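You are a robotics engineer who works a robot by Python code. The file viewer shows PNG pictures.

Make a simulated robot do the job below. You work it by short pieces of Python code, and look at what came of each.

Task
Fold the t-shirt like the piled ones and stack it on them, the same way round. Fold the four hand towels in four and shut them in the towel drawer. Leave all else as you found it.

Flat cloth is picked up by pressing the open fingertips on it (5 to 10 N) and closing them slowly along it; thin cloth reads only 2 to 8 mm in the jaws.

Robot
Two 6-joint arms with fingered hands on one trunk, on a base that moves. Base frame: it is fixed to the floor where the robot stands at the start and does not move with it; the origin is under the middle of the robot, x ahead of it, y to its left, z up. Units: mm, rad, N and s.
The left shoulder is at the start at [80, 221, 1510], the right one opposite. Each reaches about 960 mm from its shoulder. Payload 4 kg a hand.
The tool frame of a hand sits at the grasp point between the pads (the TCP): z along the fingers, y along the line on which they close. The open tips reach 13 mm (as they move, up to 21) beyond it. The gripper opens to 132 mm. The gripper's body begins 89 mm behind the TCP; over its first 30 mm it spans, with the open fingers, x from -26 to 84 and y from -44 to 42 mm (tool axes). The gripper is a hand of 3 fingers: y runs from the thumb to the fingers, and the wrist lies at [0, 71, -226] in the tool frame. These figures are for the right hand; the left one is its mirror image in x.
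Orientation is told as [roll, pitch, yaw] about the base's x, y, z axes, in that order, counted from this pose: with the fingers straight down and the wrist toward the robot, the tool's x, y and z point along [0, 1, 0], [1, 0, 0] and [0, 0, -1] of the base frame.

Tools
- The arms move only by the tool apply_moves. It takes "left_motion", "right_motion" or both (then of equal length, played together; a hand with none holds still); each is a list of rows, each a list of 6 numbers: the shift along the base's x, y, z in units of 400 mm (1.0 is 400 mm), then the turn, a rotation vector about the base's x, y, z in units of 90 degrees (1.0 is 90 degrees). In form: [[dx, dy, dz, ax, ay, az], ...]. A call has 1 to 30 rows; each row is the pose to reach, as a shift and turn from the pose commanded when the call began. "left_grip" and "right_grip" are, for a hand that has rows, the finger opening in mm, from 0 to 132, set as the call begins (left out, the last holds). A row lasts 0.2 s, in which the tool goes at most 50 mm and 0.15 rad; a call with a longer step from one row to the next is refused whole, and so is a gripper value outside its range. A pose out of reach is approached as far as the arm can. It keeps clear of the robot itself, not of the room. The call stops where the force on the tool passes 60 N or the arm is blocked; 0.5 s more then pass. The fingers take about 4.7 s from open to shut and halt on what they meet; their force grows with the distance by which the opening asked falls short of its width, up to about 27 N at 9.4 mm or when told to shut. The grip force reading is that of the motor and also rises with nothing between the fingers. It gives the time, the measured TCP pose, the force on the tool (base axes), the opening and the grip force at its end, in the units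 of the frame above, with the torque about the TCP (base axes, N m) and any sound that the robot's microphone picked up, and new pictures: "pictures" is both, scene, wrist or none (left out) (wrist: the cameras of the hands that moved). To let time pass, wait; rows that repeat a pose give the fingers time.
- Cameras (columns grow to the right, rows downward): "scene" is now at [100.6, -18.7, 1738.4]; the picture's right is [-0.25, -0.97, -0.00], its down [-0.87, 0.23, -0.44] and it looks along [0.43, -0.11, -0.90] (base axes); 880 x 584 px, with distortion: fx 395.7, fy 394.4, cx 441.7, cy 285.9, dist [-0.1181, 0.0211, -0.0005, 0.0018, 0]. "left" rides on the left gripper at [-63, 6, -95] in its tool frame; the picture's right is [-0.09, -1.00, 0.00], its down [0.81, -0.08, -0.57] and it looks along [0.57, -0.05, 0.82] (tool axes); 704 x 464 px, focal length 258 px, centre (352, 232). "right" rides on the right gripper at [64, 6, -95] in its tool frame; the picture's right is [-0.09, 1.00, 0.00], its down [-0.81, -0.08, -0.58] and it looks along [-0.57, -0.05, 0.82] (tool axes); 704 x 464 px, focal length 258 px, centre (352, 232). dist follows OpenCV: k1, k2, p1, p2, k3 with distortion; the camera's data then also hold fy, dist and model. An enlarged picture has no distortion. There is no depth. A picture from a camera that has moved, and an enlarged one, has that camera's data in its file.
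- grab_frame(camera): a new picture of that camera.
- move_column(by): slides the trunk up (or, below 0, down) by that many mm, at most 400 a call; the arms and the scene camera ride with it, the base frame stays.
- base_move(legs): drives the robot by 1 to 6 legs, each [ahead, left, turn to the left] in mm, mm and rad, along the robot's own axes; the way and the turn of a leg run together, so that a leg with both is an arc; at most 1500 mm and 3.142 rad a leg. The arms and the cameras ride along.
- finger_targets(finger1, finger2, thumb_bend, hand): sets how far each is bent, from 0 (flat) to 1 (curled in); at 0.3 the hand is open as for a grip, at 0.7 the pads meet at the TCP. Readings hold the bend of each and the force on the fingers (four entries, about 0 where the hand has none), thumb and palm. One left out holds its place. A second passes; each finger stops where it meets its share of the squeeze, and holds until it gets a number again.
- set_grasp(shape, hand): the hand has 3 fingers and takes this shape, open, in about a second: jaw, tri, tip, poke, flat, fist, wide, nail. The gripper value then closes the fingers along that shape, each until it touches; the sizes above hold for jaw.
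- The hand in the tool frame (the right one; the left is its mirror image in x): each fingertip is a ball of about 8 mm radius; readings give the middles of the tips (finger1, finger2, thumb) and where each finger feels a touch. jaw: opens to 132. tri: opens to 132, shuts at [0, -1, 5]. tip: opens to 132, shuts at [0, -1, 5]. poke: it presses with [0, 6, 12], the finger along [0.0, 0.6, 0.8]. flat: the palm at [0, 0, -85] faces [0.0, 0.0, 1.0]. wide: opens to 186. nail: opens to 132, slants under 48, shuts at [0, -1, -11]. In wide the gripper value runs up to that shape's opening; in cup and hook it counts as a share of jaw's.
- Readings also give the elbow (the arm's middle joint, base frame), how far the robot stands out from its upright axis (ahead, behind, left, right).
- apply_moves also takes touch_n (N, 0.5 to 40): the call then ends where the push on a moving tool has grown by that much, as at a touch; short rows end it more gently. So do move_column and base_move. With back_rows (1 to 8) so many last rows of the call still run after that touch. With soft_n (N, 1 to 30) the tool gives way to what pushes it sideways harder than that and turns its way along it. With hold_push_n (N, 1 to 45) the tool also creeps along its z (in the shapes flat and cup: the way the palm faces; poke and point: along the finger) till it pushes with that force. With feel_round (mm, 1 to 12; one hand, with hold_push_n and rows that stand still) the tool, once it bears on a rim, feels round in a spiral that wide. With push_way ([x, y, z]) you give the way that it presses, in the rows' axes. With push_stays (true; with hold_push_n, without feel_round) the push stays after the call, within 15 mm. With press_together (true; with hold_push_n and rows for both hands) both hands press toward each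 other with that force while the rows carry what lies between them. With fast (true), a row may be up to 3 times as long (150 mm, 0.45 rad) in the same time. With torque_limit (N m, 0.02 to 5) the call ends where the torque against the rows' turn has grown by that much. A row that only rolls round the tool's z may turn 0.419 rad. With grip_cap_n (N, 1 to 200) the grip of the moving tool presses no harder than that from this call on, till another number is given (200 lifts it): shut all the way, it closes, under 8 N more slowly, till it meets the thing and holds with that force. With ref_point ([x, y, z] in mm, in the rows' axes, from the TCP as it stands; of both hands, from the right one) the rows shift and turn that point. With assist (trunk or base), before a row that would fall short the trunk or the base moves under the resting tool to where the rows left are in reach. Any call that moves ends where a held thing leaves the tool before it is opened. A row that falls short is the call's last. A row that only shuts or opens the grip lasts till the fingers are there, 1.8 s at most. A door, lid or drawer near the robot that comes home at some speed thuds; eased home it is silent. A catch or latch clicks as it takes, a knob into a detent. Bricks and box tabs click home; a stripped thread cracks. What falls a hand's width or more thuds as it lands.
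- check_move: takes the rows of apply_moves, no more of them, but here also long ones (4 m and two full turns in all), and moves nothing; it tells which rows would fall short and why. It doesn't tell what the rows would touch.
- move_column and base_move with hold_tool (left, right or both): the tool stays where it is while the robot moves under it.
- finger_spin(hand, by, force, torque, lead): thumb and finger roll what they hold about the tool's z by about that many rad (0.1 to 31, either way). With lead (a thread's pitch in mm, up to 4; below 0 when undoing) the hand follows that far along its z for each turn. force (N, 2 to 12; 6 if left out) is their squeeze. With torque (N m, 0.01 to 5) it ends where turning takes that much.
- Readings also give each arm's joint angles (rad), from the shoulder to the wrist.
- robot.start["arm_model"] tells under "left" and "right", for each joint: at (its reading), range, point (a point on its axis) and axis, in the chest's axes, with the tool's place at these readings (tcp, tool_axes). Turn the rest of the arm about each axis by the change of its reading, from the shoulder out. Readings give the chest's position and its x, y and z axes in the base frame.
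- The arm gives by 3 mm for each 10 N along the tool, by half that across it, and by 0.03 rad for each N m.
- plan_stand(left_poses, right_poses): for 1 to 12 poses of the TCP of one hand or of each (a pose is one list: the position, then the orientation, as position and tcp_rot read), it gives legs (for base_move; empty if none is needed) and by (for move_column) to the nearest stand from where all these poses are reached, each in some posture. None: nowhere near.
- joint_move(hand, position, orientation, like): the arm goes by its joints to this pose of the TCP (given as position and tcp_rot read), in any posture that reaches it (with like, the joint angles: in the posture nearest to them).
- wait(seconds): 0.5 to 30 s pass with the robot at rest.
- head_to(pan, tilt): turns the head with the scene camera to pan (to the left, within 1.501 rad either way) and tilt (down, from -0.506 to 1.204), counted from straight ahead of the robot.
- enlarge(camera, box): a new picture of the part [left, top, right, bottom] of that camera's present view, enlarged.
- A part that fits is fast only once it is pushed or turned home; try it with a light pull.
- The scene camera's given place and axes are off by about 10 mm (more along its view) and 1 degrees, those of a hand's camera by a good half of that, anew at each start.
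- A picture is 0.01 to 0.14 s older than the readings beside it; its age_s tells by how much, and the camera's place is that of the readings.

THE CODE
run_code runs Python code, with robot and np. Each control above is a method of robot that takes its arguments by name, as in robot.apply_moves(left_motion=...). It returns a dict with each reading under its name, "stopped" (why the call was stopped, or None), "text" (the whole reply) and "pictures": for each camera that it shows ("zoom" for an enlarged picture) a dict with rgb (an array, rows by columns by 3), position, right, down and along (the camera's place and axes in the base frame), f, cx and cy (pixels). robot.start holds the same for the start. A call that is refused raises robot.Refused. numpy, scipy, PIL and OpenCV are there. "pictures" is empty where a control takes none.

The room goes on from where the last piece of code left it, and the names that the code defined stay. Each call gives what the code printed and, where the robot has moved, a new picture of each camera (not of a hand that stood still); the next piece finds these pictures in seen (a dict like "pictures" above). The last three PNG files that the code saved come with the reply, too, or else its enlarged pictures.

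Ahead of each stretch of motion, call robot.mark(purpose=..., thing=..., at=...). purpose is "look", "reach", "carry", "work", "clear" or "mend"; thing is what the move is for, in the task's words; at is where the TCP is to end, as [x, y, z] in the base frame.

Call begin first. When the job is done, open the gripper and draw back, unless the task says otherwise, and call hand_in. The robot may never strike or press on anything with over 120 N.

Request:
begin()

```text
The code runs in /workdir/runs/start0.
time_s: 0.0
left_position: [414.2, 44.6, 819.1]
left_tcp_rot: [-0.002, -0.003, 0.0]
left_ft_force: [0.0, 0.0, 0.0]
left_ft_torque: [0.0, 0.0, 0.0]
left_finger_gap: 131.9
left_grasp_force: 0.1
left_shape: jaw
left_bend: [0.3, 0.3, 0.3]
left_finger forces: [0.1, 0.1, 0.0, 0.0, 0.0, 0.0]
left_fingertips: [[-12.0, 73.4, 4.5], [12.0, 74.9, 5.4], [0.6, -75.1, 3.9]]
left_joint angles: [-0.41, 0.195, 0.0, 1.182, 0.288, -2.011, 0.447]
left_elbow: [181.0, 177.0, 1149.0]
right_position: [418.2, -357.0, 798.2]
right_tcp_rot: [0.002, 0.002, 0.0]
right_ft_force: [0.0, 0.0, 0.0]
right_ft_torque: [0.0, 0.0, 0.0]
right_finger_gap: 131.9
right_grasp_force: 0.1
right_shape: jaw
right_bend: [0.3, 0.3, 0.3]
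right_finger forces: [0.0, 0.0, 0.0, 0.1, 0.0, 0.1]
right_fingertips: [[11.7, 73.6, 5.2], [-11.4, 73.7, 5.2], [0.2, -75.5, 3.7]]
right_joint angles: [0.321, 0.188, 0.0, 1.126, -0.223, -1.977, -0.34]
right_elbow: [182.0, -254.9, 1148.0]
trunk travel left (down, up): [-762.0, 78.0]
robot x, y, heading: [-2.1, -1.2, 0.002]
stands out: [550.0, 290.0, 310.0, 410.0]
chest position: [3.2, -1.1, 1509.5]
chest axes: [[1.0, 0.0, -0.0021], [0.0, 1.0, 0.0007], [0.0021, -0.0007, 1.0]]
head pan, tilt: [-0.255, 1.11]
at 0 s; pictures: scene, right, left
```

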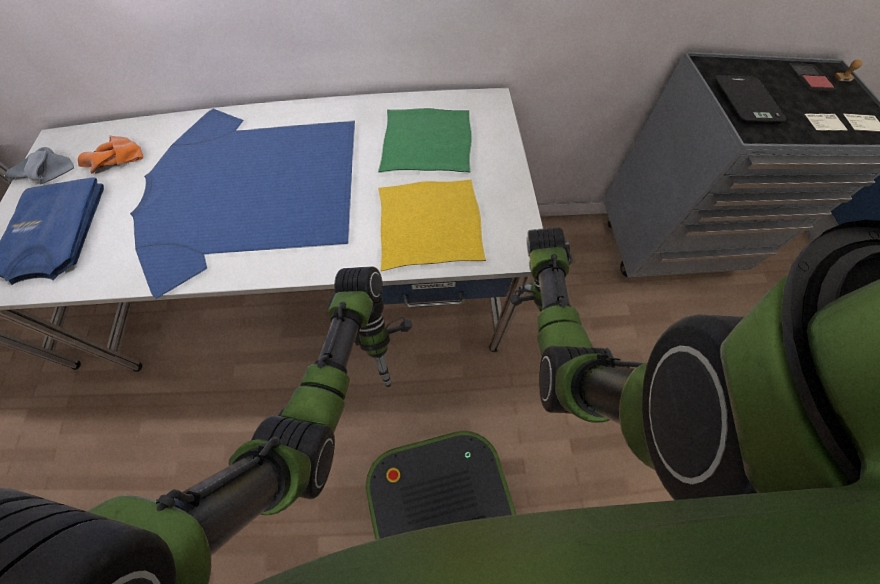

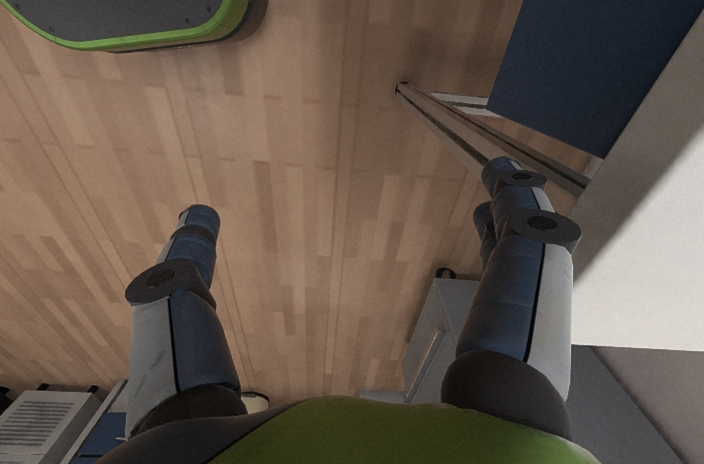

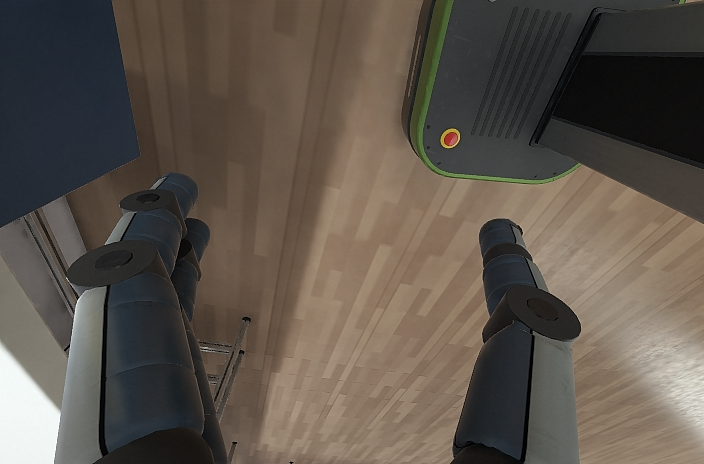

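```python
print(robot.start.keys())
print({k:(v if k!='rgb' else v.shape) for k,v in robot.start['pictures']['scene'].items()})
import json
print(robot.start['arm_model'])
r=robot.enlarge(camera='scene',box=[0,120,180,300])
print({k:(v if k!='rgb' else v.shape) for k,v in r['pictures']['zoom'].items()})
r=robot.enlarge(camera='scene',box=[100,80,400,310])
r=robot.enlarge(camera='scene',box=[340,200,560,360])
```

```text
dict_keys(['stopped', 'text', 'time_s', 'left_position', 'left_tcp_rot', 'left_ft_force', 'left_ft_torque', 'left_finger_gap', 'left_grasp_force', 'left_shape', 'left_bend', 'left_finger forces', 'left_fingertips', 'left_joint angles', 'left_elbow', 'right_position', 'right_tcp_rot', 'right_ft_force', 'right_ft_torque', 'right_finger_gap', 'right_grasp_force', 'right_shape', 'right_bend', 'right_finger forces', 'right_fingertips', 'right_joint angles', 'right_elbow', 'trunk travel left (down, up)', 'robot x, y, heading', 'stands out', 'chest position', 'chest axes', 'head pan, tilt', 'pictures', 'arm_model'])
{'position': array([ 100.6,  -18.7, 1738.4]), 'right': array([-2.528e-01, -9.675e-01, -1.000e-04]), 'down': array([-0.8673,  0.2267, -0.4432]), 'along': array([ 0.4288, -0.1119, -0.8964]), 'f': 395.7, 'cx': 441.7, 'cy': 285.9, 'fy': 394.4, 'dist': array([-0.1181,  0.0211, -0.0005,  0.0018,  0.    ]), 'model': 'radial', 'age_s': 0.029, 'rgb': (584, 880, 3)}
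{'left': {'at': [-0.41033, 0.19565, 0.0, 1.18124, 0.2885, -2.01044, 0.44733], 'range': [[-1.8675, 1.8675], [-1.15192, 2.16421], [0.0, 0.0], [0.03491, 2.56563], [-2.86234, 2.86234], [-2.00713, 2.00713], [-3.00197, 3.00197]], 'point': [[76.5, 222.0, 103.8], [76.8, 221.9, 0.1], [97.1, 213.1, -110.2], [178.5, 177.7, -360.1], [270.4, 137.7, -418.2], [479.8, 46.7, -462.4], [435.2, 46.4, -516.4]], 'axis': [[-0.0021, 0.0007, 1.0], [-0.3989, -0.917, -0.0002], [0.0, 0.0, 0.0], [-0.3989, -0.917, -0.0002], [-0.9002, 0.3916, 0.1904], [-0.3328, -0.9007, 0.2791], [0.6372, 0.0034, 0.7707]], 'slides': [False, False, False, False, False, False, False], 'tcp': [410.7, 45.8, -688.5], 'tool_axes': [[-0.0006, 1.0, -0.0039], [1.0, 0.0006, 0.0073], [0.0073, -0.0039, -1.0]]}, 'right': {'at': [0.32184, 0.18884, 0.0, 1.12644, -0.2227, -1.97728, -0.34034], 'range': [[-1.8675, 1.8675], [-1.15192, 2.16421], [0.0, 0.0], [0.03491, 2.56563], [-2.86234, 2.86234], [-2.00713, 2.00713], [-3.00197, 3.00197]], 'point': [[76.5, -219.7, 104.1], [76.8, -219.8, 0.5], [97.0, -226.5, -110.0], [179.6, -254.1, -360.5], [271.1, -284.6, -424.7], [484.7, -355.8, -483.0], [439.9, -355.8, -536.7]], 'axis': [[0.0021, -0.0007, -1.0], [-0.3164, -0.9486, 0.0], [0.0, 0.0, 0.0], [-0.3164, -0.9486, 0.0], [0.9184, -0.3063, -0.2506], [-0.256, -0.9427, 0.2139], [-0.6403, -0.0004, -0.7682]], 'slides': [False, False, False, False, False, False, False], 'tcp': [414.7, -355.9, -708.8], 'tool_axes': [[-0.0004, 1.0, -0.0002], [1.0, 0.0004, 0.0033], [0.0033, -0.0002, -1.0]]}}
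{'position': array([ 100.6,  -18.7, 1738.4]), 'right': array([-2.528e-01, -9.675e-01, -1.000e-04]), 'down': array([-0.8673,  0.2267, -0.4432]), 'along': array([ 0.4288, -0.1119, -0.8964]), 'f': 1074.3, 'cx': 1503.7, 'cy': 534.1, 'age_s': 0.029, 'rgb': (580, 880, 3)}
at 0 s; pictures: 002_zoom.png, 003_zoom.png, 004_zoom.png
```

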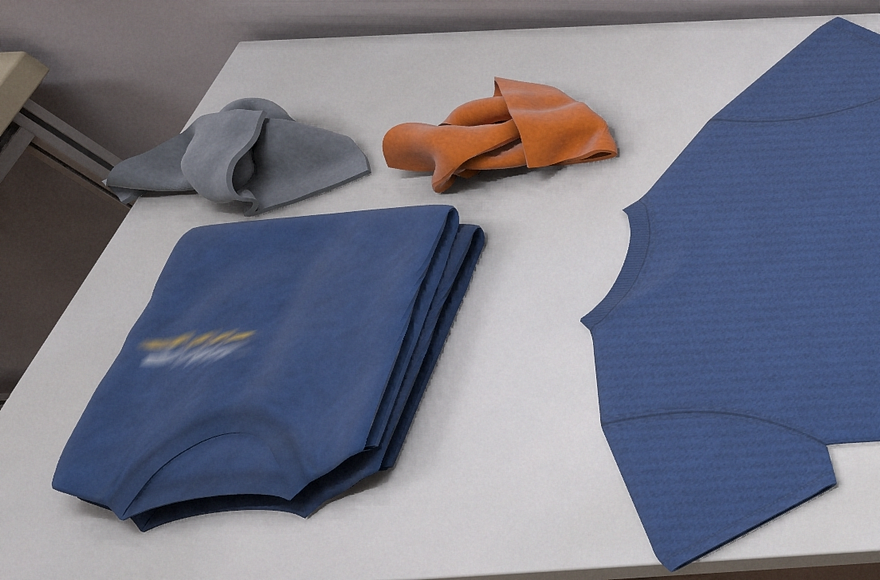

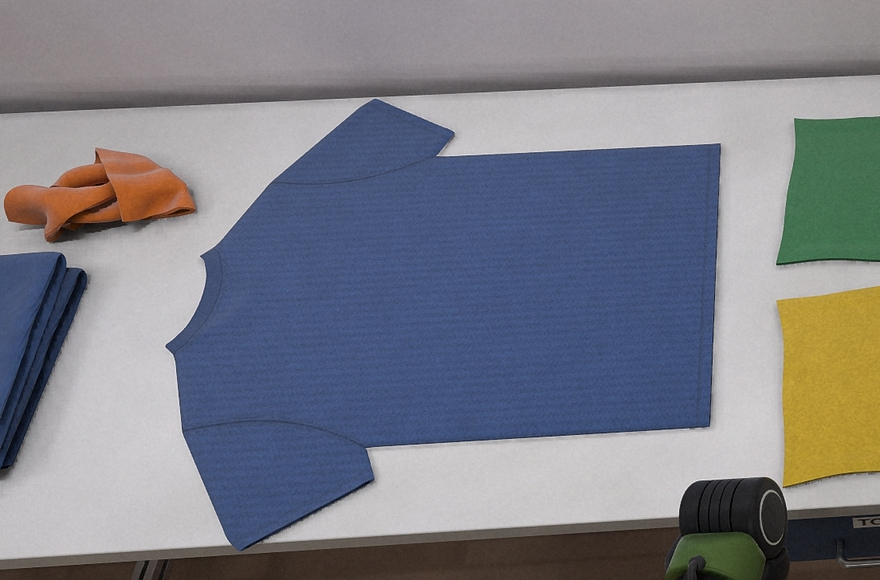

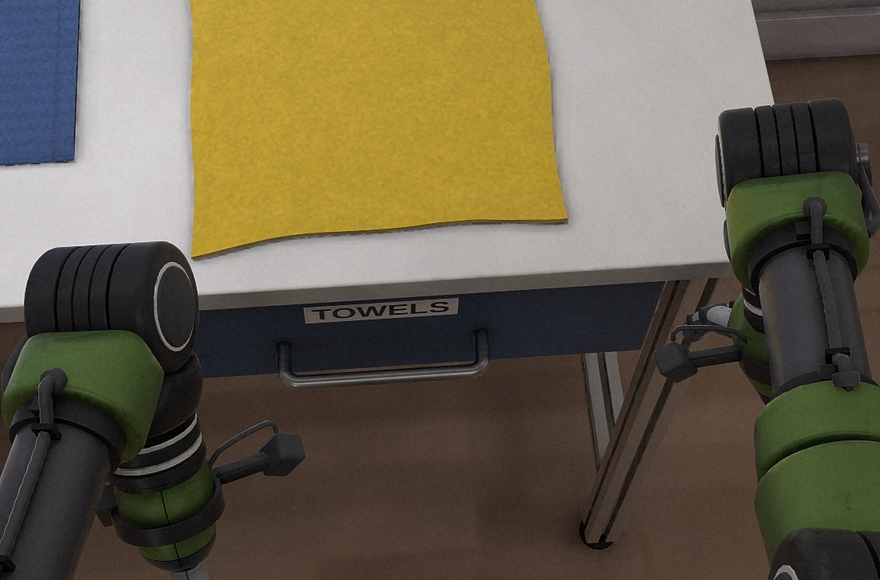

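```python
import numpy as np, cv2
from PIL import Image
from scipy.spatial.transform import Rotation as Rot
np.set_printoptions(precision=1,suppress=True,linewidth=160)
def axes(c):
    return np.array([c['right'],c['down'],c['along']],float)
def Kd(c):
    K=np.array([[c['f'],0,c['cx']],[0,c.get('fy',c['f']),c['cy']],[0,0,1.]])
    d=np.array(c.get('dist',np.zeros(5)),float)
    return K,d
def ray(c,uv):
    K,d=Kd(c)
    p=cv2.undistortPointsIter(np.array(uv,float).reshape(-1,1,2),K,d,None,None,(3,100,1e-9)).reshape(-1,2)
    v=np.c_[p,np.ones(len(p))]@axes(c)
    return v/np.linalg.norm(v,axis=1,keepdims=True)
def onz(c,uv,z):
    v=ray(c,uv); o=np.array(c['position'],float)
    return o+v*((z-o[2])/v[:,2])[:,None]
def proj(c,P):
    K,d=Kd(c)
    q=(np.array(P,float).reshape(-1,3)-np.array(c['position']))@axes(c).T
    x=q[:,0]/q[:,2]; y=q[:,1]/q[:,2]; r2=x*x+y*y
    k=1+d[0]*r2+d[1]*r2*r2+d[4]*r2**3
    xd=x*k+2*d[2]*x*y+d[3]*(r2+2*x*x); yd=y*k+d[2]*(r2+2*y*y)+2*d[3]*x*y
    uv=np.c_[K[0,0]*xd+K[0,2],K[1,1]*yd+K[1,2]]
    uv[q[:,2]<=1]=-1e4
    return uv
def tri(obs):
    A=np.zeros((3,3));b=np.zeros(3)
    for c,uv in obs:
        v=ray(c,[uv])[0];M=np.eye(3)-np.outer(v,v);A+=M;b+=M@np.array(c['position'],float)
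    P=np.linalg.solve(A,b)
    return P,[np.linalg.norm(proj(c,[P])[0]-uv) for c,uv in obs]
def ortho(c,xr,yr,z,s=1.0,name=None,grid=100,pts=None):
    # up = +x, left = +y
    xs=np.arange(xr[1],xr[0],-1/s); ys=np.arange(yr[1],yr[0],-1/s)
    X,Y=np.meshgrid(xs,ys,indexing='ij')
    uv=proj(c,np.c_[X.ravel(),Y.ravel(),np.full(X.size,z)]).astype(np.float32)
    im=cv2.remap(np.ascontiguousarray(c['rgb']),uv[:,0].reshape(X.shape),uv[:,1].reshape(X.shape),cv2.INTER_CUBIC)
    raw=im.copy()
    if grid:
        ov=im.copy()
        for x in np.arange(np.ceil(xr[0]/grid)*grid,xr[1],grid):
            v=int(round((xr[1]-x)*s)); cv2.line(ov,(0,v),(im.shape[1],v),(255,255,255),1)
        for y in np.arange(np.ceil(yr[0]/grid)*grid,yr[1],grid):
            u=int(round((yr[1]-y)*s)); cv2.line(ov,(u,0),(u,im.shape[0]),(255,255,255),1)
        im=cv2.addWeighted(ov,0.3,im,0.7,0)
        for x in np.arange(np.ceil(xr[0]/grid)*grid,xr[1],grid):
            v=int(round((xr[1]-x)*s)); cv2.putText(im,str(int(x)),(2,v-2),0,0.4,(255,0,0),1)
        for y in np.arange(np.ceil(yr[0]/grid)*grid,yr[1],grid):
            u=int(round((yr[1]-y)*s)); cv2.putText(im,str(int(y)),(u+2,12),0,0.4,(255,0,0),1)
    if pts is not None:
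        for p in pts:
            cv2.circle(im,(int(round((yr[1]-p[1])*s)),int(round((xr[1]-p[0])*s))),3,(255,0,255),-1)
    if name: Image.fromarray(im).save(name)
    return raw
S0=robot.start['pictures']
sc=S0['scene'];rc=S0['right'];lc=S0['left']
print({k:v for k,v in rc.items() if k!='rgb'})
for z in [700,750,800,850]:
    print(z,'scene front edge/corner',onz(sc,[[545,270],[509,88],[41,128],[0,304],[200,293]],z).round().tolist())
    print(z,'right: table right edge',onz(rc,[[580,344],[703,350]],z).round().tolist(),'front',onz(rc,[[574,275],[703,125],[600,170],[703,15]],z).round().tolist())
    print(z,'left',onz(lc,[[0,345],[50,395]],z).round().tolist())
r=robot.enlarge(camera='right',box=[440,0,704,400])
r=robot.enlarge(camera='left',box=[0,100,264,464])
```

```text
{'position': array([ 425.1, -293.9,  893.6]), 'right': array([ 1. , -0.1, -0. ]), 'down': array([-0.1, -0.8,  0.6]), 'along': array([-0.1, -0.6, -0.8]), 'f': 258.5, 'cx': 352.0, 'cy': 232.0, 'age_s': 0.018}
700 scene front edge/corner [[571.0, -462.0, 700.0], [1400.0, -640.0, 700.0], [1799.0, 1371.0, 700.0], [904.0, 1299.0, 700.0], [760.0, 571.0, 700.0]]
700 right: table right edge [[693.0, -634.0, 700.0], [862.0, -663.0, 700.0]] front [[636.0, -504.0, 700.0], [668.0, -359.0, 700.0], [611.0, -388.0, 700.0], [627.0, -296.0, 700.0]]
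700 left [[906.0, 384.0, 700.0], [926.0, 549.0, 700.0]]
750 scene front edge/corner [[548.0, -441.0, 750.0], [1337.0, -610.0, 750.0], [1717.0, 1304.0, 750.0], [866.0, 1235.0, 750.0], [728.0, 542.0, 750.0]]
750 right: table right edge [[624.0, -546.0, 750.0], [749.0, -568.0, 750.0]] front [[581.0, -449.0, 750.0], [605.0, -342.0, 750.0], [563.0, -363.0, 750.0], [575.0, -295.0, 750.0]]
750 left [[794.0, 291.0, 750.0], [809.0, 417.0, 750.0]]
800 scene front edge/corner [[525.0, -420.0, 800.0], [1275.0, -580.0, 800.0], [1635.0, 1237.0, 800.0], [827.0, 1172.0, 800.0], [696.0, 514.0, 800.0]]
800 right: table right edge [[555.0, -458.0, 800.0], [636.0, -473.0, 800.0]] front [[527.0, -395.0, 800.0], [543.0, -326.0, 800.0], [515.0, -339.0, 800.0], [523.0, -295.0, 800.0]]
800 left [[681.0, 197.0, 800.0], [692.0, 286.0, 800.0]]
850 scene front edge/corner [[503.0, -398.0, 850.0], [1212.0, -550.0, 850.0], [1554.0, 1170.0, 850.0], [788.0, 1108.0, 850.0], [665.0, 486.0, 850.0]]
850 right: table right edge [[485.0, -370.0, 850.0], [523.0, -377.0, 850.0]] front [[472.0, -341.0, 850.0], [480.0, -309.0, 850.0], [467.0, -315.0, 850.0], [471.0, -294.0, 850.0]]
850 left [[568.0, 104.0, 850.0], [574.0, 154.0, 850.0]]
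at 0 s; pictures: 005_zoom.png, 006_zoom.png
```

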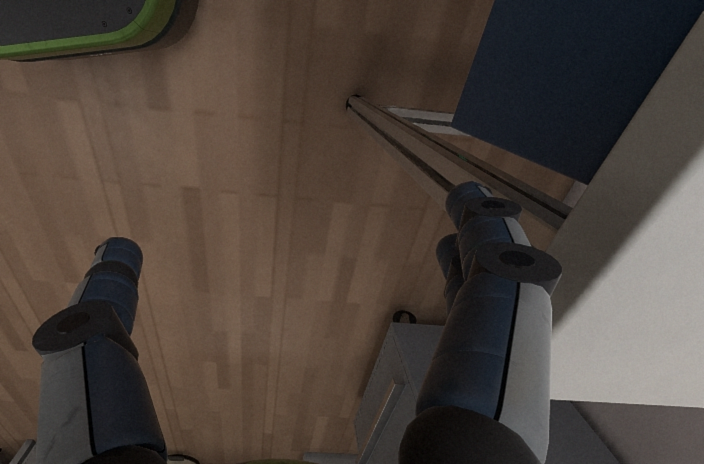

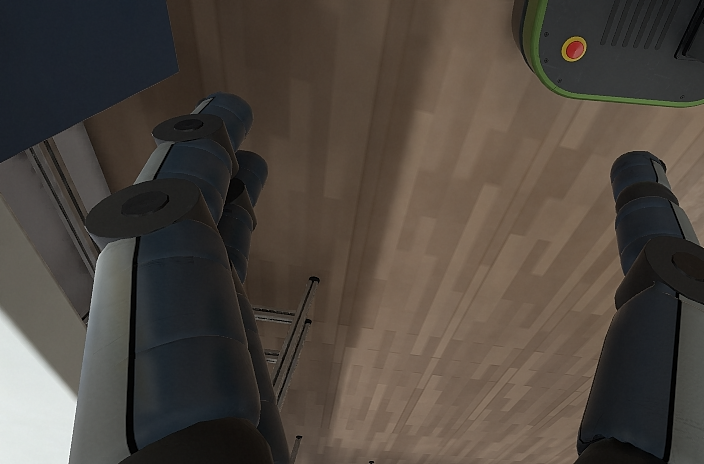

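```python
np.set_printoptions(precision=3,suppress=True,linewidth=160)
ortho(sc,(400,1700),(-650,1300),820,s=0.7,name='o1.png')
print(onz(sc,[[543,269],[509,88],[41,128],[0,304]],820))
r=robot.enlarge(camera='scene',box=[0,160,120,295])
r=robot.enlarge(camera='scene',box=[0,125,160,200])
```

```text
[[ 520.435 -407.054  820.   ]
 [1249.646 -568.254  820.   ]
 [1602.684 1210.257  820.   ]
 [ 811.435 1146.36   820.   ]]
at 0 s; pictures: o1.png
```

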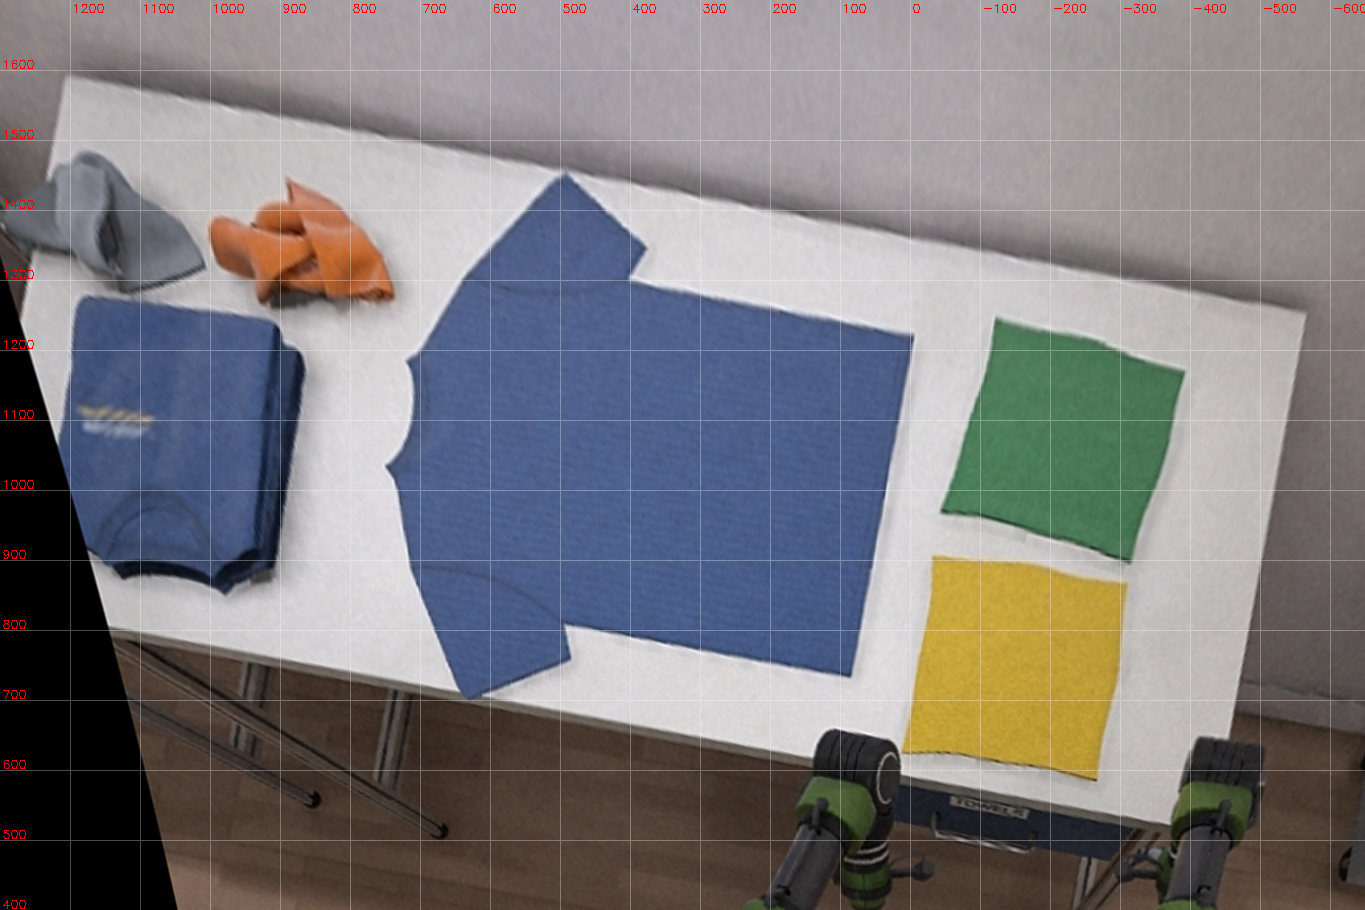

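```python
from scipy.optimize import least_squares
AM=robot.start['arm_model']
R0=np.array([[0,1,0],[1,0,0],[0,0,-1.]]).T
def rpy2R(rpy): return Rot.from_euler('xyz',rpy).as_matrix()@R0
def R2rpy(R): return Rot.from_matrix(R@R0.T).as_euler('xyz')
JI=[0,1,3,4,5,6]
def rod(a,t):
    K=np.array([[0,-a[2],a[1]],[a[2],0,-a[0]],[-a[1],a[0],0]])
    return np.eye(3)+np.sin(t)*K+(1-np.cos(t))*K@K
MD={}
for h in ('left','right'):
    m=AM[h]
    MD[h]=dict(at=np.array(m['at'])[JI],rng=np.array(m['range'])[JI],pt=np.array(m['point'])[JI],ax=np.array([np.array(m['axis'][i])/np.linalg.norm(m['axis'][i]) for i in JI]),tcp=np.array(m['tcp']),R=Rot.from_matrix(np.array(m['tool_axes']).T).as_matrix())
def fk(h,q,full=False):
    m=MD[h];R=np.eye(3);t=np.zeros(3);pts=[];axs=[]
    for i in range(6):
        pts.append(R@m['pt'][i]+t);axs.append(R@m['ax'][i])
        Ri=rod(m['ax'][i],q[i]-m['at'][i]);ti=m['pt'][i]-Ri@m['pt'][i]
        t=R@ti+t;R=R@Ri
    p=R@m['tcp']+t;Rt=R@m['R']
    return (p,Rt,np.array(pts),np.array(axs)) if full else (p,Rt)
def ik(h,p,R,q0,it=60):
    m=MD[h];q=np.array(q0,float).copy();lo=m['rng'][:,0];hi=m['rng'][:,1]
    for k in range(it):
        pp,RR,pts,axs=fk(h,q,True)
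        e=np.r_[p-pp,200*Rot.from_matrix(R@RR.T).as_rotvec()]
        if np.linalg.norm(e)<0.2:break
        J=np.r_[np.cross(axs,pp-pts).T,200*axs.T]
        dq=J.T@np.linalg.solve(J@J.T+25*np.eye(6),e)
        n=np.abs(dq).max()
        if n>0.4:dq*=0.4/n
        q=np.clip(q+dq,lo,hi)
    return q,np.linalg.norm(e)
for h in MD:
    p,R,pts,axs=fk(h,np.zeros(6),True);print(h,p,R,pts,axs,sep='\n')
print('legs',onz(sc,[[138,368],[78,365],[493,349]],0))
print('base front',onz(sc,[[420,441],[380,460],[470,432]],300), onz(sc,[[420,441]],200))
print('chest front',onz(sc,[[440,528],[300,570],[700,497]],1560))
```

```text
left
[ 169.769  221.29  -934.963]
[[ 0.     0.765  0.645]
 [ 1.     0.    -0.001]
 [-0.001  0.645 -0.765]]
[[  76.5    222.     103.8  ]
 [  76.804  221.935    0.1  ]
 [ 115.514  221.639 -374.789]
 [  77.805  221.53  -484.33 ]
 [  78.425  221.415 -716.887]
 [  78.646  221.321 -786.924]]
[[-0.002  0.001  1.   ]
 [ 0.    -1.     0.001]
 [ 0.    -1.     0.001]
 [-0.002  0.001  1.   ]
 [-0.    -1.     0.001]
 [-0.002  0.001  1.   ]]
right
[ 169.425 -220.4   -934.625]
[[ 0.     0.765  0.644]
 [ 1.     0.    -0.   ]
 [-0.001  0.644 -0.765]]
[[  76.5   -219.7    104.1  ]
 [  76.804 -219.773    0.5  ]
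 [ 115.44  -220.05  -374.43 ]
 [  77.689 -220.105 -483.97 ]
 [  78.17  -220.222 -716.549]
 [  78.28  -220.249 -786.483]]
[[ 0.002 -0.001 -1.   ]
 [-0.    -1.     0.001]
 [-0.    -1.     0.001]
 [ 0.002 -0.001 -1.   ]
 [ 0.    -1.     0.001]
 [ 0.002 -0.001 -1.   ]]
legs [[ 874.031 1285.75     0.   ]
 [ 963.227 1622.238    0.   ]
 [ 561.321 -380.517    0.   ]]
base front [[ 227.972   26.07   300.   ]
 [ 199.857  173.308  300.   ]
 [ 213.612 -149.333  300.   ]] [[236.827  29.183 200.   ]]
chest front [[  81.261  -12.793 1560.   ]
 [  78.785   44.982 1560.   ]
 [  60.884 -121.612 1560.   ]]
at 0 s; pictures: none, as the robot has not moved
```

```python
for z in (200,250,300,350):
    print(z,onz(lc,[[535,143],[598,10],[404,120],[500,183],[580,170]],z)[:,:2].round().tolist(), onz(sc,[[420,433],[393,475]],z)[:,:2].round().tolist())
print(tri([(lc,np.array([450,138.])),(sc,np.array([393,475.]))]))
def Rh(yaw,tilt=0,tdir=0):
    # yaw deg about z; then lean fingers by tilt deg toward horizontal direction tdir
    d=np.radians(tdir);a=np.array([np.sin(d),-np.cos(d),0])
    return Rot.from_rotvec(a*np.radians(tilt)).as_matrix()@Rot.from_euler('z',yaw,degrees=True).as_matrix()@R0
print(Rh(0,20,0)[:,2])
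seeds=[[0,0.5,1.0,a,b,c] for a in (-1.5,0,1.5) for b in (-1.2,1.2) for c in (-2,0,2)]
def ikall(h,p,R):
    out=[]
    for s in seeds:
        q,e=ik(h,p,R,s,40)
        if e<1 and not any(np.abs(q-o).max()<0.05 for o in out): out.append(q)
    return out
for hz in (1250,1400):
  for yaw in (0,90,-90,180,135,-135):
    for tilt in (0,25):
        ok=[]
        for x in range(250,1000,50):
            s=ikall('left',np.array([x,221,830-hz]),Rh(yaw,tilt))
            if s: ok.append((x,s))
        print(hz,yaw,tilt,[o[0] for o in ok], [np.round(q,2).tolist() for q in ok[-3][1]] if len(ok)>2 else '')
```

```text
200 [[-92.0, 140.0], [-87.0, -137.0], [275.0, 115.0], [-47.0, 262.0], [-259.0, 201.0]] [[265.0, 22.0], [145.0, 152.0]]
250 [[-56.0, 129.0], [-51.0, -128.0], [285.0, 106.0], [-14.0, 242.0], [-212.0, 186.0]] [[260.0, 21.0], [143.0, 146.0]]
300 [[-20.0, 118.0], [-16.0, -120.0], [295.0, 97.0], [19.0, 223.0], [-164.0, 170.0]] [[254.0, 20.0], [142.0, 141.0]]
350 [[15.0, 107.0], [20.0, -112.0], [305.0, 87.0], [51.0, 203.0], [-117.0, 155.0]] [[249.0, 18.0], [140.0, 135.0]]
(array([144.139, 149.297, 204.376]), [np.float64(0.7862062117296073), np.float64(0.5001424693320726)])
[ 0.342  0.    -0.94 ]
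1250 0 0 [] 
1250 0 25 [800] 
1250 90 0 [600, 650, 700, 750] [[0.12, 0.61, 1.34, 0.75, -1.93, 1.73], [0.12, 0.61, 1.34, -2.39, 1.94, -1.41]]
1250 90 25 [350, 400, 450, 500, 550, 600, 650, 700, 750, 800, 850] [[0.12, 0.61, 1.28, 0.74, -1.56, 1.41], [0.12, 0.61, 1.28, -2.4, 1.56, -1.73]]
1250 -90 0 [600, 650, 700, 750] [[-0.12, 0.61, 1.34, -0.75, -1.94, -1.73], [-0.12, 0.61, 1.34, 2.39, 1.94, 1.41]]
1250 -90 25 [350, 400, 450, 500, 550, 600, 650, 700, 750, 800, 850] [[-0.12, 0.61, 1.28, -0.75, -1.56, -1.41], [-0.12, 0.61, 1.28, 2.4, 1.56, 1.74]]
1250 180 0 [] 
1250 180 25 [] 
1250 135 0 [350, 400, 450, 500, 550, 600, 650, 700, 750, 800] [[0.09, 0.6, 1.35, -2.63, 1.47, -0.79], [0.09, 0.6, 1.35, 0.52, -1.47, 2.35]]
1250 135 25 [400, 450, 500, 550, 600, 650, 700, 750, 800, 850] [[0.09, 0.46, 1.46, -2.51, 1.08, -1.05], [0.09, 0.46, 1.46, 0.63, -1.08, 2.09]]
1250 -135 0 [350, 400, 450, 500, 550, 600, 650, 700, 750, 800] [[-0.09, 0.6, 1.35, -0.52, -1.47, -2.35], [-0.09, 0.6, 1.35, 2.62, 1.47, 0.8]]
1250 -135 25 [400, 450, 500, 550, 600, 650, 700, 750, 800, 850] [[-0.09, 0.46, 1.46, -0.64, -1.08, -2.09], [-0.1, 0.46, 1.46, 2.51, 1.08, 1.05]]
1400 0 0 [] 
1400 0 25 [250, 300, 600, 650, 700] [[-0.0, 0.3, 1.41, -0.0, -1.97, 0.0]]
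1400 90 0 [250, 300, 350, 400, 450, 500, 550, 600, 650, 700] [[0.13, 0.41, 1.23, 0.7, -1.71, 1.51], [0.13, 0.41, 1.23, -2.44, 1.71, -1.63]]
1400 90 25 [250, 300, 350, 400, 450, 500, 550, 600, 650, 700, 750] [[0.15, 0.28, 1.36, 0.77, -1.39, 1.22], [0.15, 0.28, 1.36, -2.37, 1.39, -1.93]]
1400 -90 0 [250, 300, 350, 400, 450, 500, 550, 600, 650, 700] [[-0.14, 0.41, 1.23, -0.7, -1.71, -1.51], [-0.14, 0.41, 1.23, 2.44, 1.71, 1.63]]
1400 -90 25 [250, 300, 350, 400, 450, 500, 550, 600, 650, 700, 750] [[-0.15, 0.28, 1.36, -0.77, -1.39, -1.21], [-0.15, 0.28, 1.36, 2.37, 1.39, 1.93]]
1400 180 0 [] 
1400 180 25 [250] 
1400 135 0 [250, 300, 350, 400, 450, 500, 550, 600, 650, 700, 750] [[0.09, 0.4, 1.24, -2.58, 1.21, -0.97], [0.09, 0.4, 1.24, 0.56, -1.21, 2.18]]
1400 135 25 [250, 300, 350, 400, 450, 500, 550, 600, 650, 700, 750, 800] [[0.1, 0.29, 1.28, 0.81, -0.82, 1.8], [0.1, 0.29, 1.28, -2.33, 0.82, -1.35]]
1400 -135 0 [250, 300, 350, 400, 450, 500, 550, 600, 650, 700, 750] [[-0.1, 0.4, 1.24, -0.56, -1.21, -2.17], [-0.1, 0.4, 1.24, 2.58, 1.21, 0.97]]
1400 -135 25 [250, 300, 350, 400, 450, 500, 550, 600, 650, 700, 750, 800] [[-0.1, 0.29, 1.28, -0.81, -0.82, -1.79], [-0.1, 0.29, 1.28, 2.33, 0.82, 1.35]]
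at 0 s; pictures: none, as the robot has not moved
```

```python
from scipy.spatial.transform import Slerp
from scipy.interpolate import CubicSpline, PchipInterpolator
ST=dict(robot.start)
TH=np.radians(-10.7); TO=np.array([596.,0.,0.])   # table frame: u into table, v to the left
def Rz(a): return Rot.from_euler('z',a).as_matrix()
def T2B(p): return np.array(p,float)@Rz(TH).T+TO
def B2T(p): return (np.array(p,float)-TO)@Rz(TH)
def upd(r):
    global ST
    for k,v in r.items():
        if k not in('pictures','text'): ST[k]=v
    return r
def pose(h): return np.array(ST[h+'_position'],float),rpy2R(ST[h+'_tcp_rot'])
def qnow(h): return np.array(ST[h+'_joint angles'])[JI]
def chest(): return np.array(ST['chest position'],float),np.array(ST['chest axes'],float).T
def tochest(p,R,ch=None):
    c,A=ch or chest(); return A.T@(p-c),A.T@R
def fromchest(p,R,ch=None):
    c,A=ch or chest(); return A@p+c,A@R
def rows_of(h,path):
    p0,R_=pose(h)
    return [list(np.r_[(p-p0)/400,Rot.from_matrix(R@R_.T).as_rotvec()/(np.pi/2)].astype(float)) for p,R in path]
def show(r,hs=('left','right')):
    print('t',r['time_s'],'stopped:',r['stopped'])
    for h in hs:
        print(h,'T',B2T(r[h+'_position']).round(1),'rot',np.degrees(r[h+'_tcp_rot']).round(1),'F',r[h+'_ft_force'],'gap',r[h+'_finger_gap'],'gf',r[h+'_grasp_force'],'ff',r[h+'_finger forces'],'q',np.round(np.array(r[h+'_joint angles'])[JI],2))
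    x,y,a=r['robot x, y, heading'];print('robot T',B2T([x,y,0])[:2].round(),'hd',round(np.degrees(a-TH),1),'chest z',r['chest position'][2])
def trace(h,path,q0=None,ch=None,pr=True):
    q=qnow(h) if q0 is None else q0;worst=0;out=[];mm=9;dq=0
    for p,R in path:
        pc,Rc=tochest(p,R,ch);q2,e=ik(h,pc,Rc,q);dq=max(dq,np.abs(q2-q).max());q=q2;worst=max(worst,e);out.append(q)
        rg=MD[h]['rng'];mm=min(mm,(q-rg[:,0]).min(),(rg[:,1]-q).min())
    if pr:print(h,'worst err',round(worst,1),'min margin',round(mm,2),'max dq',round(dq,2),'end q',q.round(2))
    return np.array(out),worst,mm,dq
print(B2T(onz(sc,[[543,269],[509,88],[41,128],[0,304],[300,286]],820)))
for nm,uv in dict(hem_near=[348,243],hem_far=[355,121],pit_near=[204,254],cuff_n_low=[207,268],cuff_n_top=[157,298],sh_n=[136,246],col_n=[131,213],col_f=[145,175],sh_f=[171,145],cuff_f_top=[215,108],cuff_f_low=[243,119],pit_f=[236,130]).items():
    print(nm,B2T(onz(sc,[uv],822))[0].round())
# lift path by joint interpolation
tg={'left':(np.array([300,250,975-1509.5]),Rh(-90)),'right':(np.array([340,-320,975-1509.5]),Rh(90))}
paths={}
for h in tg:
    sols=ikall(h,*tg[h]);print(h,sols)
    q1=min(sols,key=lambda q:np.abs(q-qnow(h)).sum());q0=qnow(h)
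    s=np.linspace(0,1,19)[1:];s=s*s*(3-2*s)
    paths[h]=[fromchest(*fk(h,q0+(q1-q0)*t)) for t in s]
    print(np.array([np.r_[B2T(p),B2T(p+R@[0,82,13])] for p,R in paths[h]]).round())
print(robot.check_move(left_motion=rows_of('left',paths['left']),right_motion=rows_of('right',paths['right']))['text'])
```

```text
[[   1.325 -414.006  820.   ]
 [ 747.787 -437.013  820.   ]
 [ 764.476 1376.121  820.   ]
 [  -1.151 1166.427  820.   ]
 [  -5.023  230.988  820.   ]]
hem_near [118. 107. 822.]
hem_far [609. 108. 822.]
pit_near [115. 523. 822.]
cuff_n_low [ 69. 504. 822.]
cuff_n_top [-15. 635. 822.]
sh_n [162. 753. 822.]
col_n [289. 811. 822.]
col_f [445. 812. 822.]
sh_f [575. 754. 822.]
cuff_f_top [747. 632. 822.]
cuff_f_low [669. 509. 822.]
pit_f [615. 524. 822.]
left [array([-0.188, -0.408,  2.234, -0.727, -1.887, -1.597]), array([-0.188, -0.408,  2.234,  2.414,  1.888,  1.544])]
[[-188.   12.  820. -107.   26.  808.]
 [-187.   15.  821. -105.   26.  811.]
 [-185.   21.  823. -103.   26.  816.]
 [-184.   28.  826. -101.   27.  822.]
 [-184.   37.  830. -102.   27.  831.]
 [-187.   47.  837. -106.   28.  842.]
 [-192.   59.  846. -115.   29.  854.]
 [-200.   71.  857. -128.   32.  867.]
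 [-212.   85.  869. -146.   36.  880.]
 [-226.  100.  883. -167.   42.  893.]
 [-243.  116.  897. -192.   50.  905.]
 [-260.  132.  912. -218.   60.  916.]
 [-279.  147.  927. -244.   72.  927.]
 [-296.  161.  942. -268.   83.  937.]
 [-312.  173.  954. -289.   93.  947.]
 [-324.  182.  965. -305.  102.  954.]
 [-332.  188.  972. -316.  108.  960.]
 [-335.  190.  975. -320.  110.  962.]]
right [array([ 0.111, -0.3  ,  2.156, -0.702, -1.719, -1.84 ]), array([ 0.111, -0.301,  2.155,  2.44 ,  1.719,  1.302])]
[[-110. -383.  800.  -30. -366.  787.]
 [-109. -380.  802.  -30. -361.  791.]
 [-108. -377.  806.  -30. -352.  796.]
 [-107. -373.  811.  -31. -341.  804.]
 [-107. -368.  818.  -34. -329.  814.]
 [-109. -362.  827.  -40. -315.  825.]
 [-112. -357.  839.  -50. -302.  838.]
 [-117. -353.  851.  -63. -290.  852.]
 [-124. -350.  866.  -78. -280.  867.]
 [-132. -348.  881.  -96. -273.  881.]
 [-142. -347.  897. -116. -268.  896.]
 [-151. -348.  913. -135. -267.  910.]
 [-161. -351.  928. -154. -268.  923.]
 [-170. -354.  943. -171. -271.  935.]
 [-178. -357.  955. -185. -274.  946.]
 [-185. -360.  965. -196. -278.  954.]
 [-189. -362.  972. -203. -281.  959.]
 [-190. -362.  974. -205. -282.  961.]]
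every row is in reach
left fingertips at the last pose, as now bent (base frame): [[289.0, 176.0, 970.0], [313.0, 176.0, 970.0], [301.0, 325.0, 971.0]]
right fingertips at the last pose, as now bent (base frame): [[329.0, -246.0, 970.0], [353.0, -246.0, 970.0], [341.0, -395.0, 971.0]]
at 0 s; pictures: scene
```

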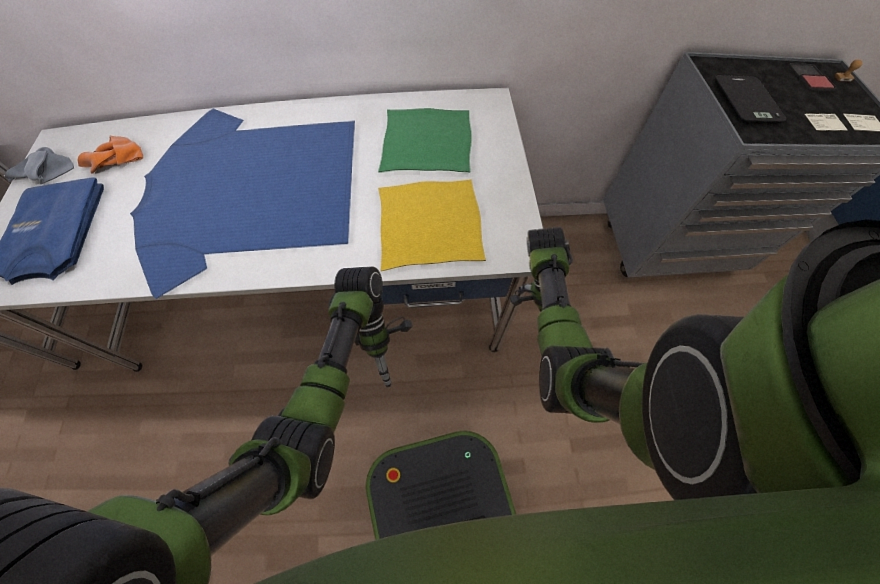

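```python
tg={'left':(np.array([290,260,965-1509.5]),Rh(-90)),'right':(np.array([295,-290,965-1509.5]),Rh(90))}
paths={}
for h in tg:
    sols=ikall(h,*tg[h])
    q1=min(sols,key=lambda q:np.abs(q-qnow(h)).sum());q0=qnow(h)
    s=np.linspace(0,1,19)[1:];s=s*s*(3-2*s)
    paths[h]=[fromchest(*fk(h,q0+(q1-q0)*t)) for t in s]
def leg_to(u,v,hd=0):
    x,y,a=ST['robot x, y, heading'];P=T2B([u,v,0]);phi=TH+np.radians(hd)-a
    d=(Rz(a).T@(P-[x,y,0]))[:2]
    if abs(phi)>1e-4:
        V=np.array([[np.sin(phi),-(1-np.cos(phi))],[1-np.cos(phi),np.sin(phi)]])/phi
        d=np.linalg.solve(V,d)
    return [float(d[0]),float(d[1]),float(phi)]
robot.mark(purpose='reach',thing='t-shirt',at=T2B([130,140,965]).tolist())
r=upd(robot.apply_moves(left_motion=rows_of('left',paths['left']),right_motion=rows_of('right',paths['right']),left_grip=56,right_grip=56))
show(r)
if r['stopped'] is None:
    print(leg_to(-215,400))
    r=upd(robot.base_move(legs=[leg_to(-215,400)]));show(r);print(r['text'])
```

```text
t 4.2 stopped: None
left T [-347.4  199.2  965.3] rot [ -0.3   0.1 -89.9] F [0.0, -0.8, 0.0] gap 56.2 gf 0.0 ff [0.0, 0.0, 0.0, 0.0, 0.0, 0.0] q [-0.15 -0.45  2.23 -0.72 -1.83 -1.6 ]
right T [-240.7 -340.3  964.9] rot [-0.1 -0.2 90.1] F [0.2, 0.0, -0.7] gap 55.2 gf 0.1 ff [0.0, 0.1, 0.0, 0.0, 0.0, 0.0] q [-0.   -0.44  2.23 -0.71 -1.74 -1.71]
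robot T [-587. -112.] hd 10.8 chest z 1509.5
[419.7128310374694, 475.55204599489196, -0.18875022996339325]
t 8.0 stopped: None
left T [ 72.7 669.6 965.5] rot [  -0.3    0.1 -100.4] F [-0.3, 0.0, -0.1] gap 56.2 gf 0.0 ff [0.0, 0.0, 0.0, 0.0, 0.0, 0.1] q [-0.15 -0.44  2.23 -0.72 -1.84 -1.6 ]
right T [ 79.6 120.3 964.7] rot [-0.2 -0.2 79.7] F [0.1, -0.1, -0.1] gap 55.2 gf 0.1 ff [0.1, 0.1, 0.0, 0.1, 0.0, 0.1] q [-0.   -0.44  2.23 -0.71 -1.74 -1.71]
robot T [-218.  408.] hd 0.0 chest z 1509.5
time_s: 8.0
left_position: [791.8, 644.5, 965.5]
left_tcp_rot: [-0.005, 0.002, -1.752]
left_ft_force: [-0.3, 0.0, -0.1]
left_ft_torque: [0.0, -0.04, 0.0]
left_finger_gap: 56.2
left_grasp_force: 0.0
left_shape: jaw
left_bend: [0.53, 0.53, 0.53]
left_finger forces: [0.0, 0.0, 0.0, 0.0, 0.0, 0.1]
left_fingertips: [[-12.3, 36.1, 4.5], [12.2, 36.0, 5.6], [0.1, -36.3, 3.5]]
left_joint angles: [-0.15, -0.445, 0.0, 2.231, -0.719, -1.836, -1.599]
left_elbow: [457.0, 687.0, 1155.0]
right_position: [696.5, 103.4, 964.7]
right_tcp_rot: [-0.004, -0.004, 1.391]
right_ft_force: [0.1, -0.1, -0.1]
right_ft_torque: [0.02, 0.02, 0.0]
right_finger_gap: 55.2
right_grasp_force: 0.1
right_shape: jaw
right_bend: [0.53, 0.53, 0.53]
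right_finger forces: [0.1, 0.1, 0.0, 0.1, 0.0, 0.1]
right_fingertips: [[11.9, 36.0, 4.9], [-12.2, 36.2, 5.0], [-0.4, -36.1, 4.1]]
right_joint angles: [-0.005, -0.445, 0.0, 2.231, -0.707, -1.735, -1.707]
right_elbow: [372.0, 234.0, 1155.0]
trunk travel left (down, up): [-762.0, 78.0]
robot x, y, heading: [457.7, 441.4, -0.186]
stands out: [340.0, 290.0, 330.0, 360.0]
chest position: [457.8, 441.6, 1509.5]
chest axes: [[0.9833, -0.1819, 0.0006], [0.1819, 0.9833, 0.0011], [-0.0008, -0.0009, 1.0]]
head pan, tilt: [-0.255, 1.11]
at 8 s; pictures: scene, right, left
```

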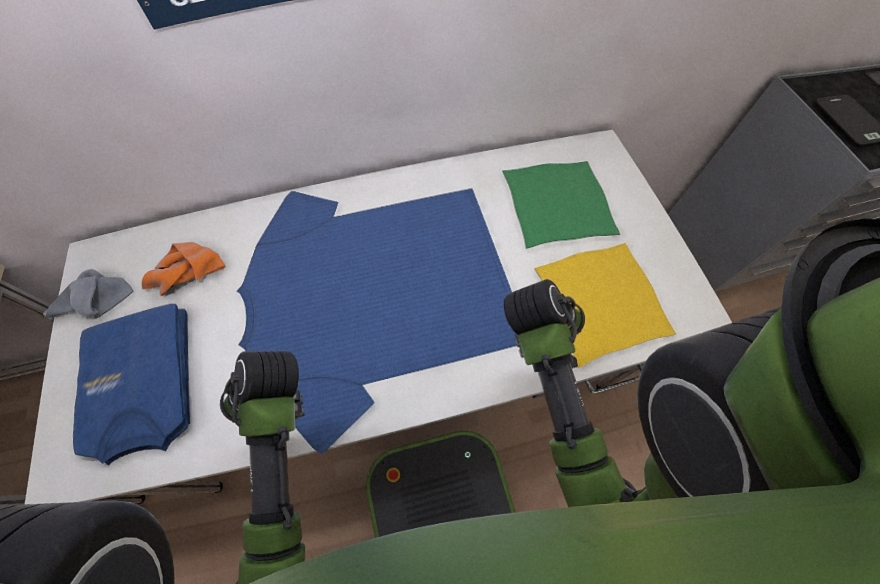

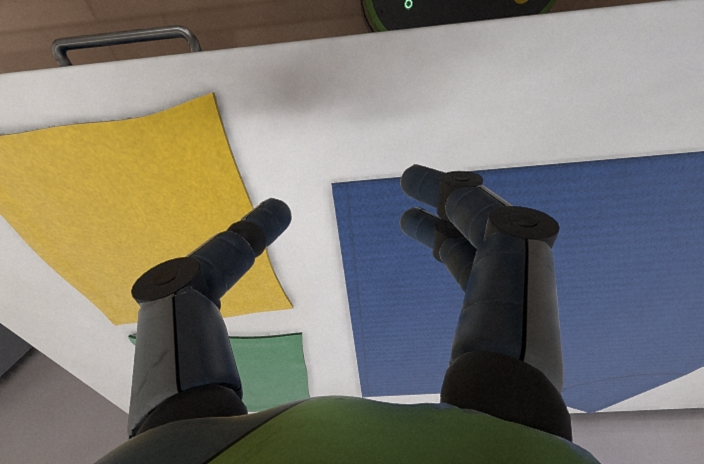

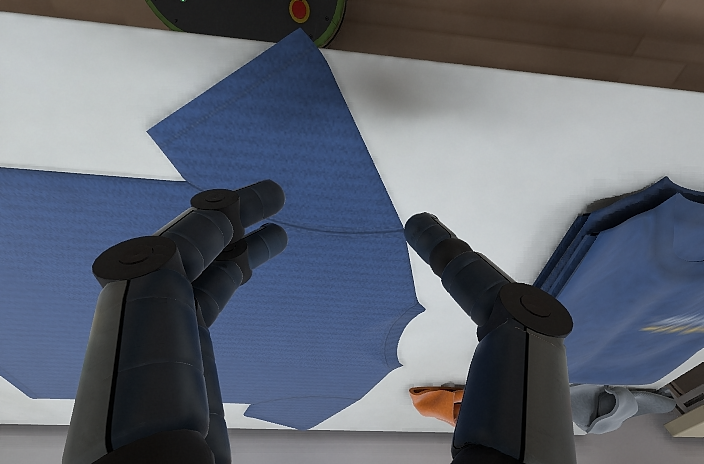

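```python
S1={k:dict(v) for k,v in seen.items()}
ST1=dict(ST)
cams={'s0':('scene',S0['scene']),'s1':('scene',S1['scene']),'r1':('right',S1['right']),'l1':('left',S1['left'])}
OB={
'hem_far':dict(s0=(355,121),s1=(472,189),r1=(362,397)),
'hem_near':dict(s0=(348,243),r1=(332,183)),
'cuff_n_top':dict(s0=(157,298),s1=(322,452),l1=(301,28)),
'cuff_n_low':dict(s0=(207,268),s1=(374,401),l1=(147,131)),
'pit_near':dict(s0=(204,254),s1=(363,384),l1=(187,181)),
'cuff_f_top':dict(s0=(215,108),s1=(293,191),l1=(305,430),r1=(590,413)),
'cuff_f_low':dict(s0=(243,119),s1=(338,202),l1=(243,414)),
'col_n':dict(s0=(131,213),l1=(425,308)),
'col_f':dict(s0=(145,175),s1=(238,290),l1=(404,364)),
'y_nl':dict(s0=(381,269),r1=(214,92)),
'y_fl':dict(s0=(378,187),s1=(535,267),r1=(294,307)),
'y_fr':dict(s0=(471,180),s1=(625,243),r1=(115,324)),
'y_nr':dict(s0=(485,260),s1=(675,335)),
'g_nl':dict(s0=(379,171),s1=(526,247),r1=(301,333)),
'g_nr':dict(s0=(471,170),s1=(620,235),r1=(129,333)),
'g_fl':dict(s0=(387,109),s1=(502,170)),
'g_fr':dict(s0=(470,110),s1=(588,161)),
't_fr':dict(s0=(509,88),s1=(612,130)),
't_fl':dict(s0=(41,128),s1=(70,242)),
}
tiles=[]
for n,o in OB.items():
    for k,uv in o.items():
        im=cams[k][1]['rgb'];W=12
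        t=cv2.getRectSubPix(np.ascontiguousarray(im),(2*W+1,2*W+1),(float(uv[0]),float(uv[1])))
        t=cv2.resize(t,None,fx=6,fy=6,interpolation=cv2.INTER_CUBIC)
        c=W*6+3
        cv2.drawMarker(t,(c,c),(255,0,0),cv2.MARKER_CROSS,10,1);cv2.putText(t,n+' '+k,(2,12),0,0.42,(255,0,0),1)
        tiles.append(t)
while len(tiles)%9: tiles.append(np.zeros_like(tiles[0]))
Image.fromarray(np.vstack([np.hstack(tiles[i:i+9]) for i in range(0,len(tiles),9)])).save('t.png')
r=robot.enlarge(camera='scene',box=[40,290,230,480]);Image.fromarray(r['pictures']['zoom']['rgb']).save('z1.png');Zp1=r['pictures']['zoom']
r=robot.enlarge(camera='left',box=[500,150,704,400]);Image.fromarray(r['pictures']['zoom']['rgb']).save('z2.png');Zp2=r['pictures']['zoom']
```

```text
at 8 s; pictures: t.png, z1.png, z2.png
```

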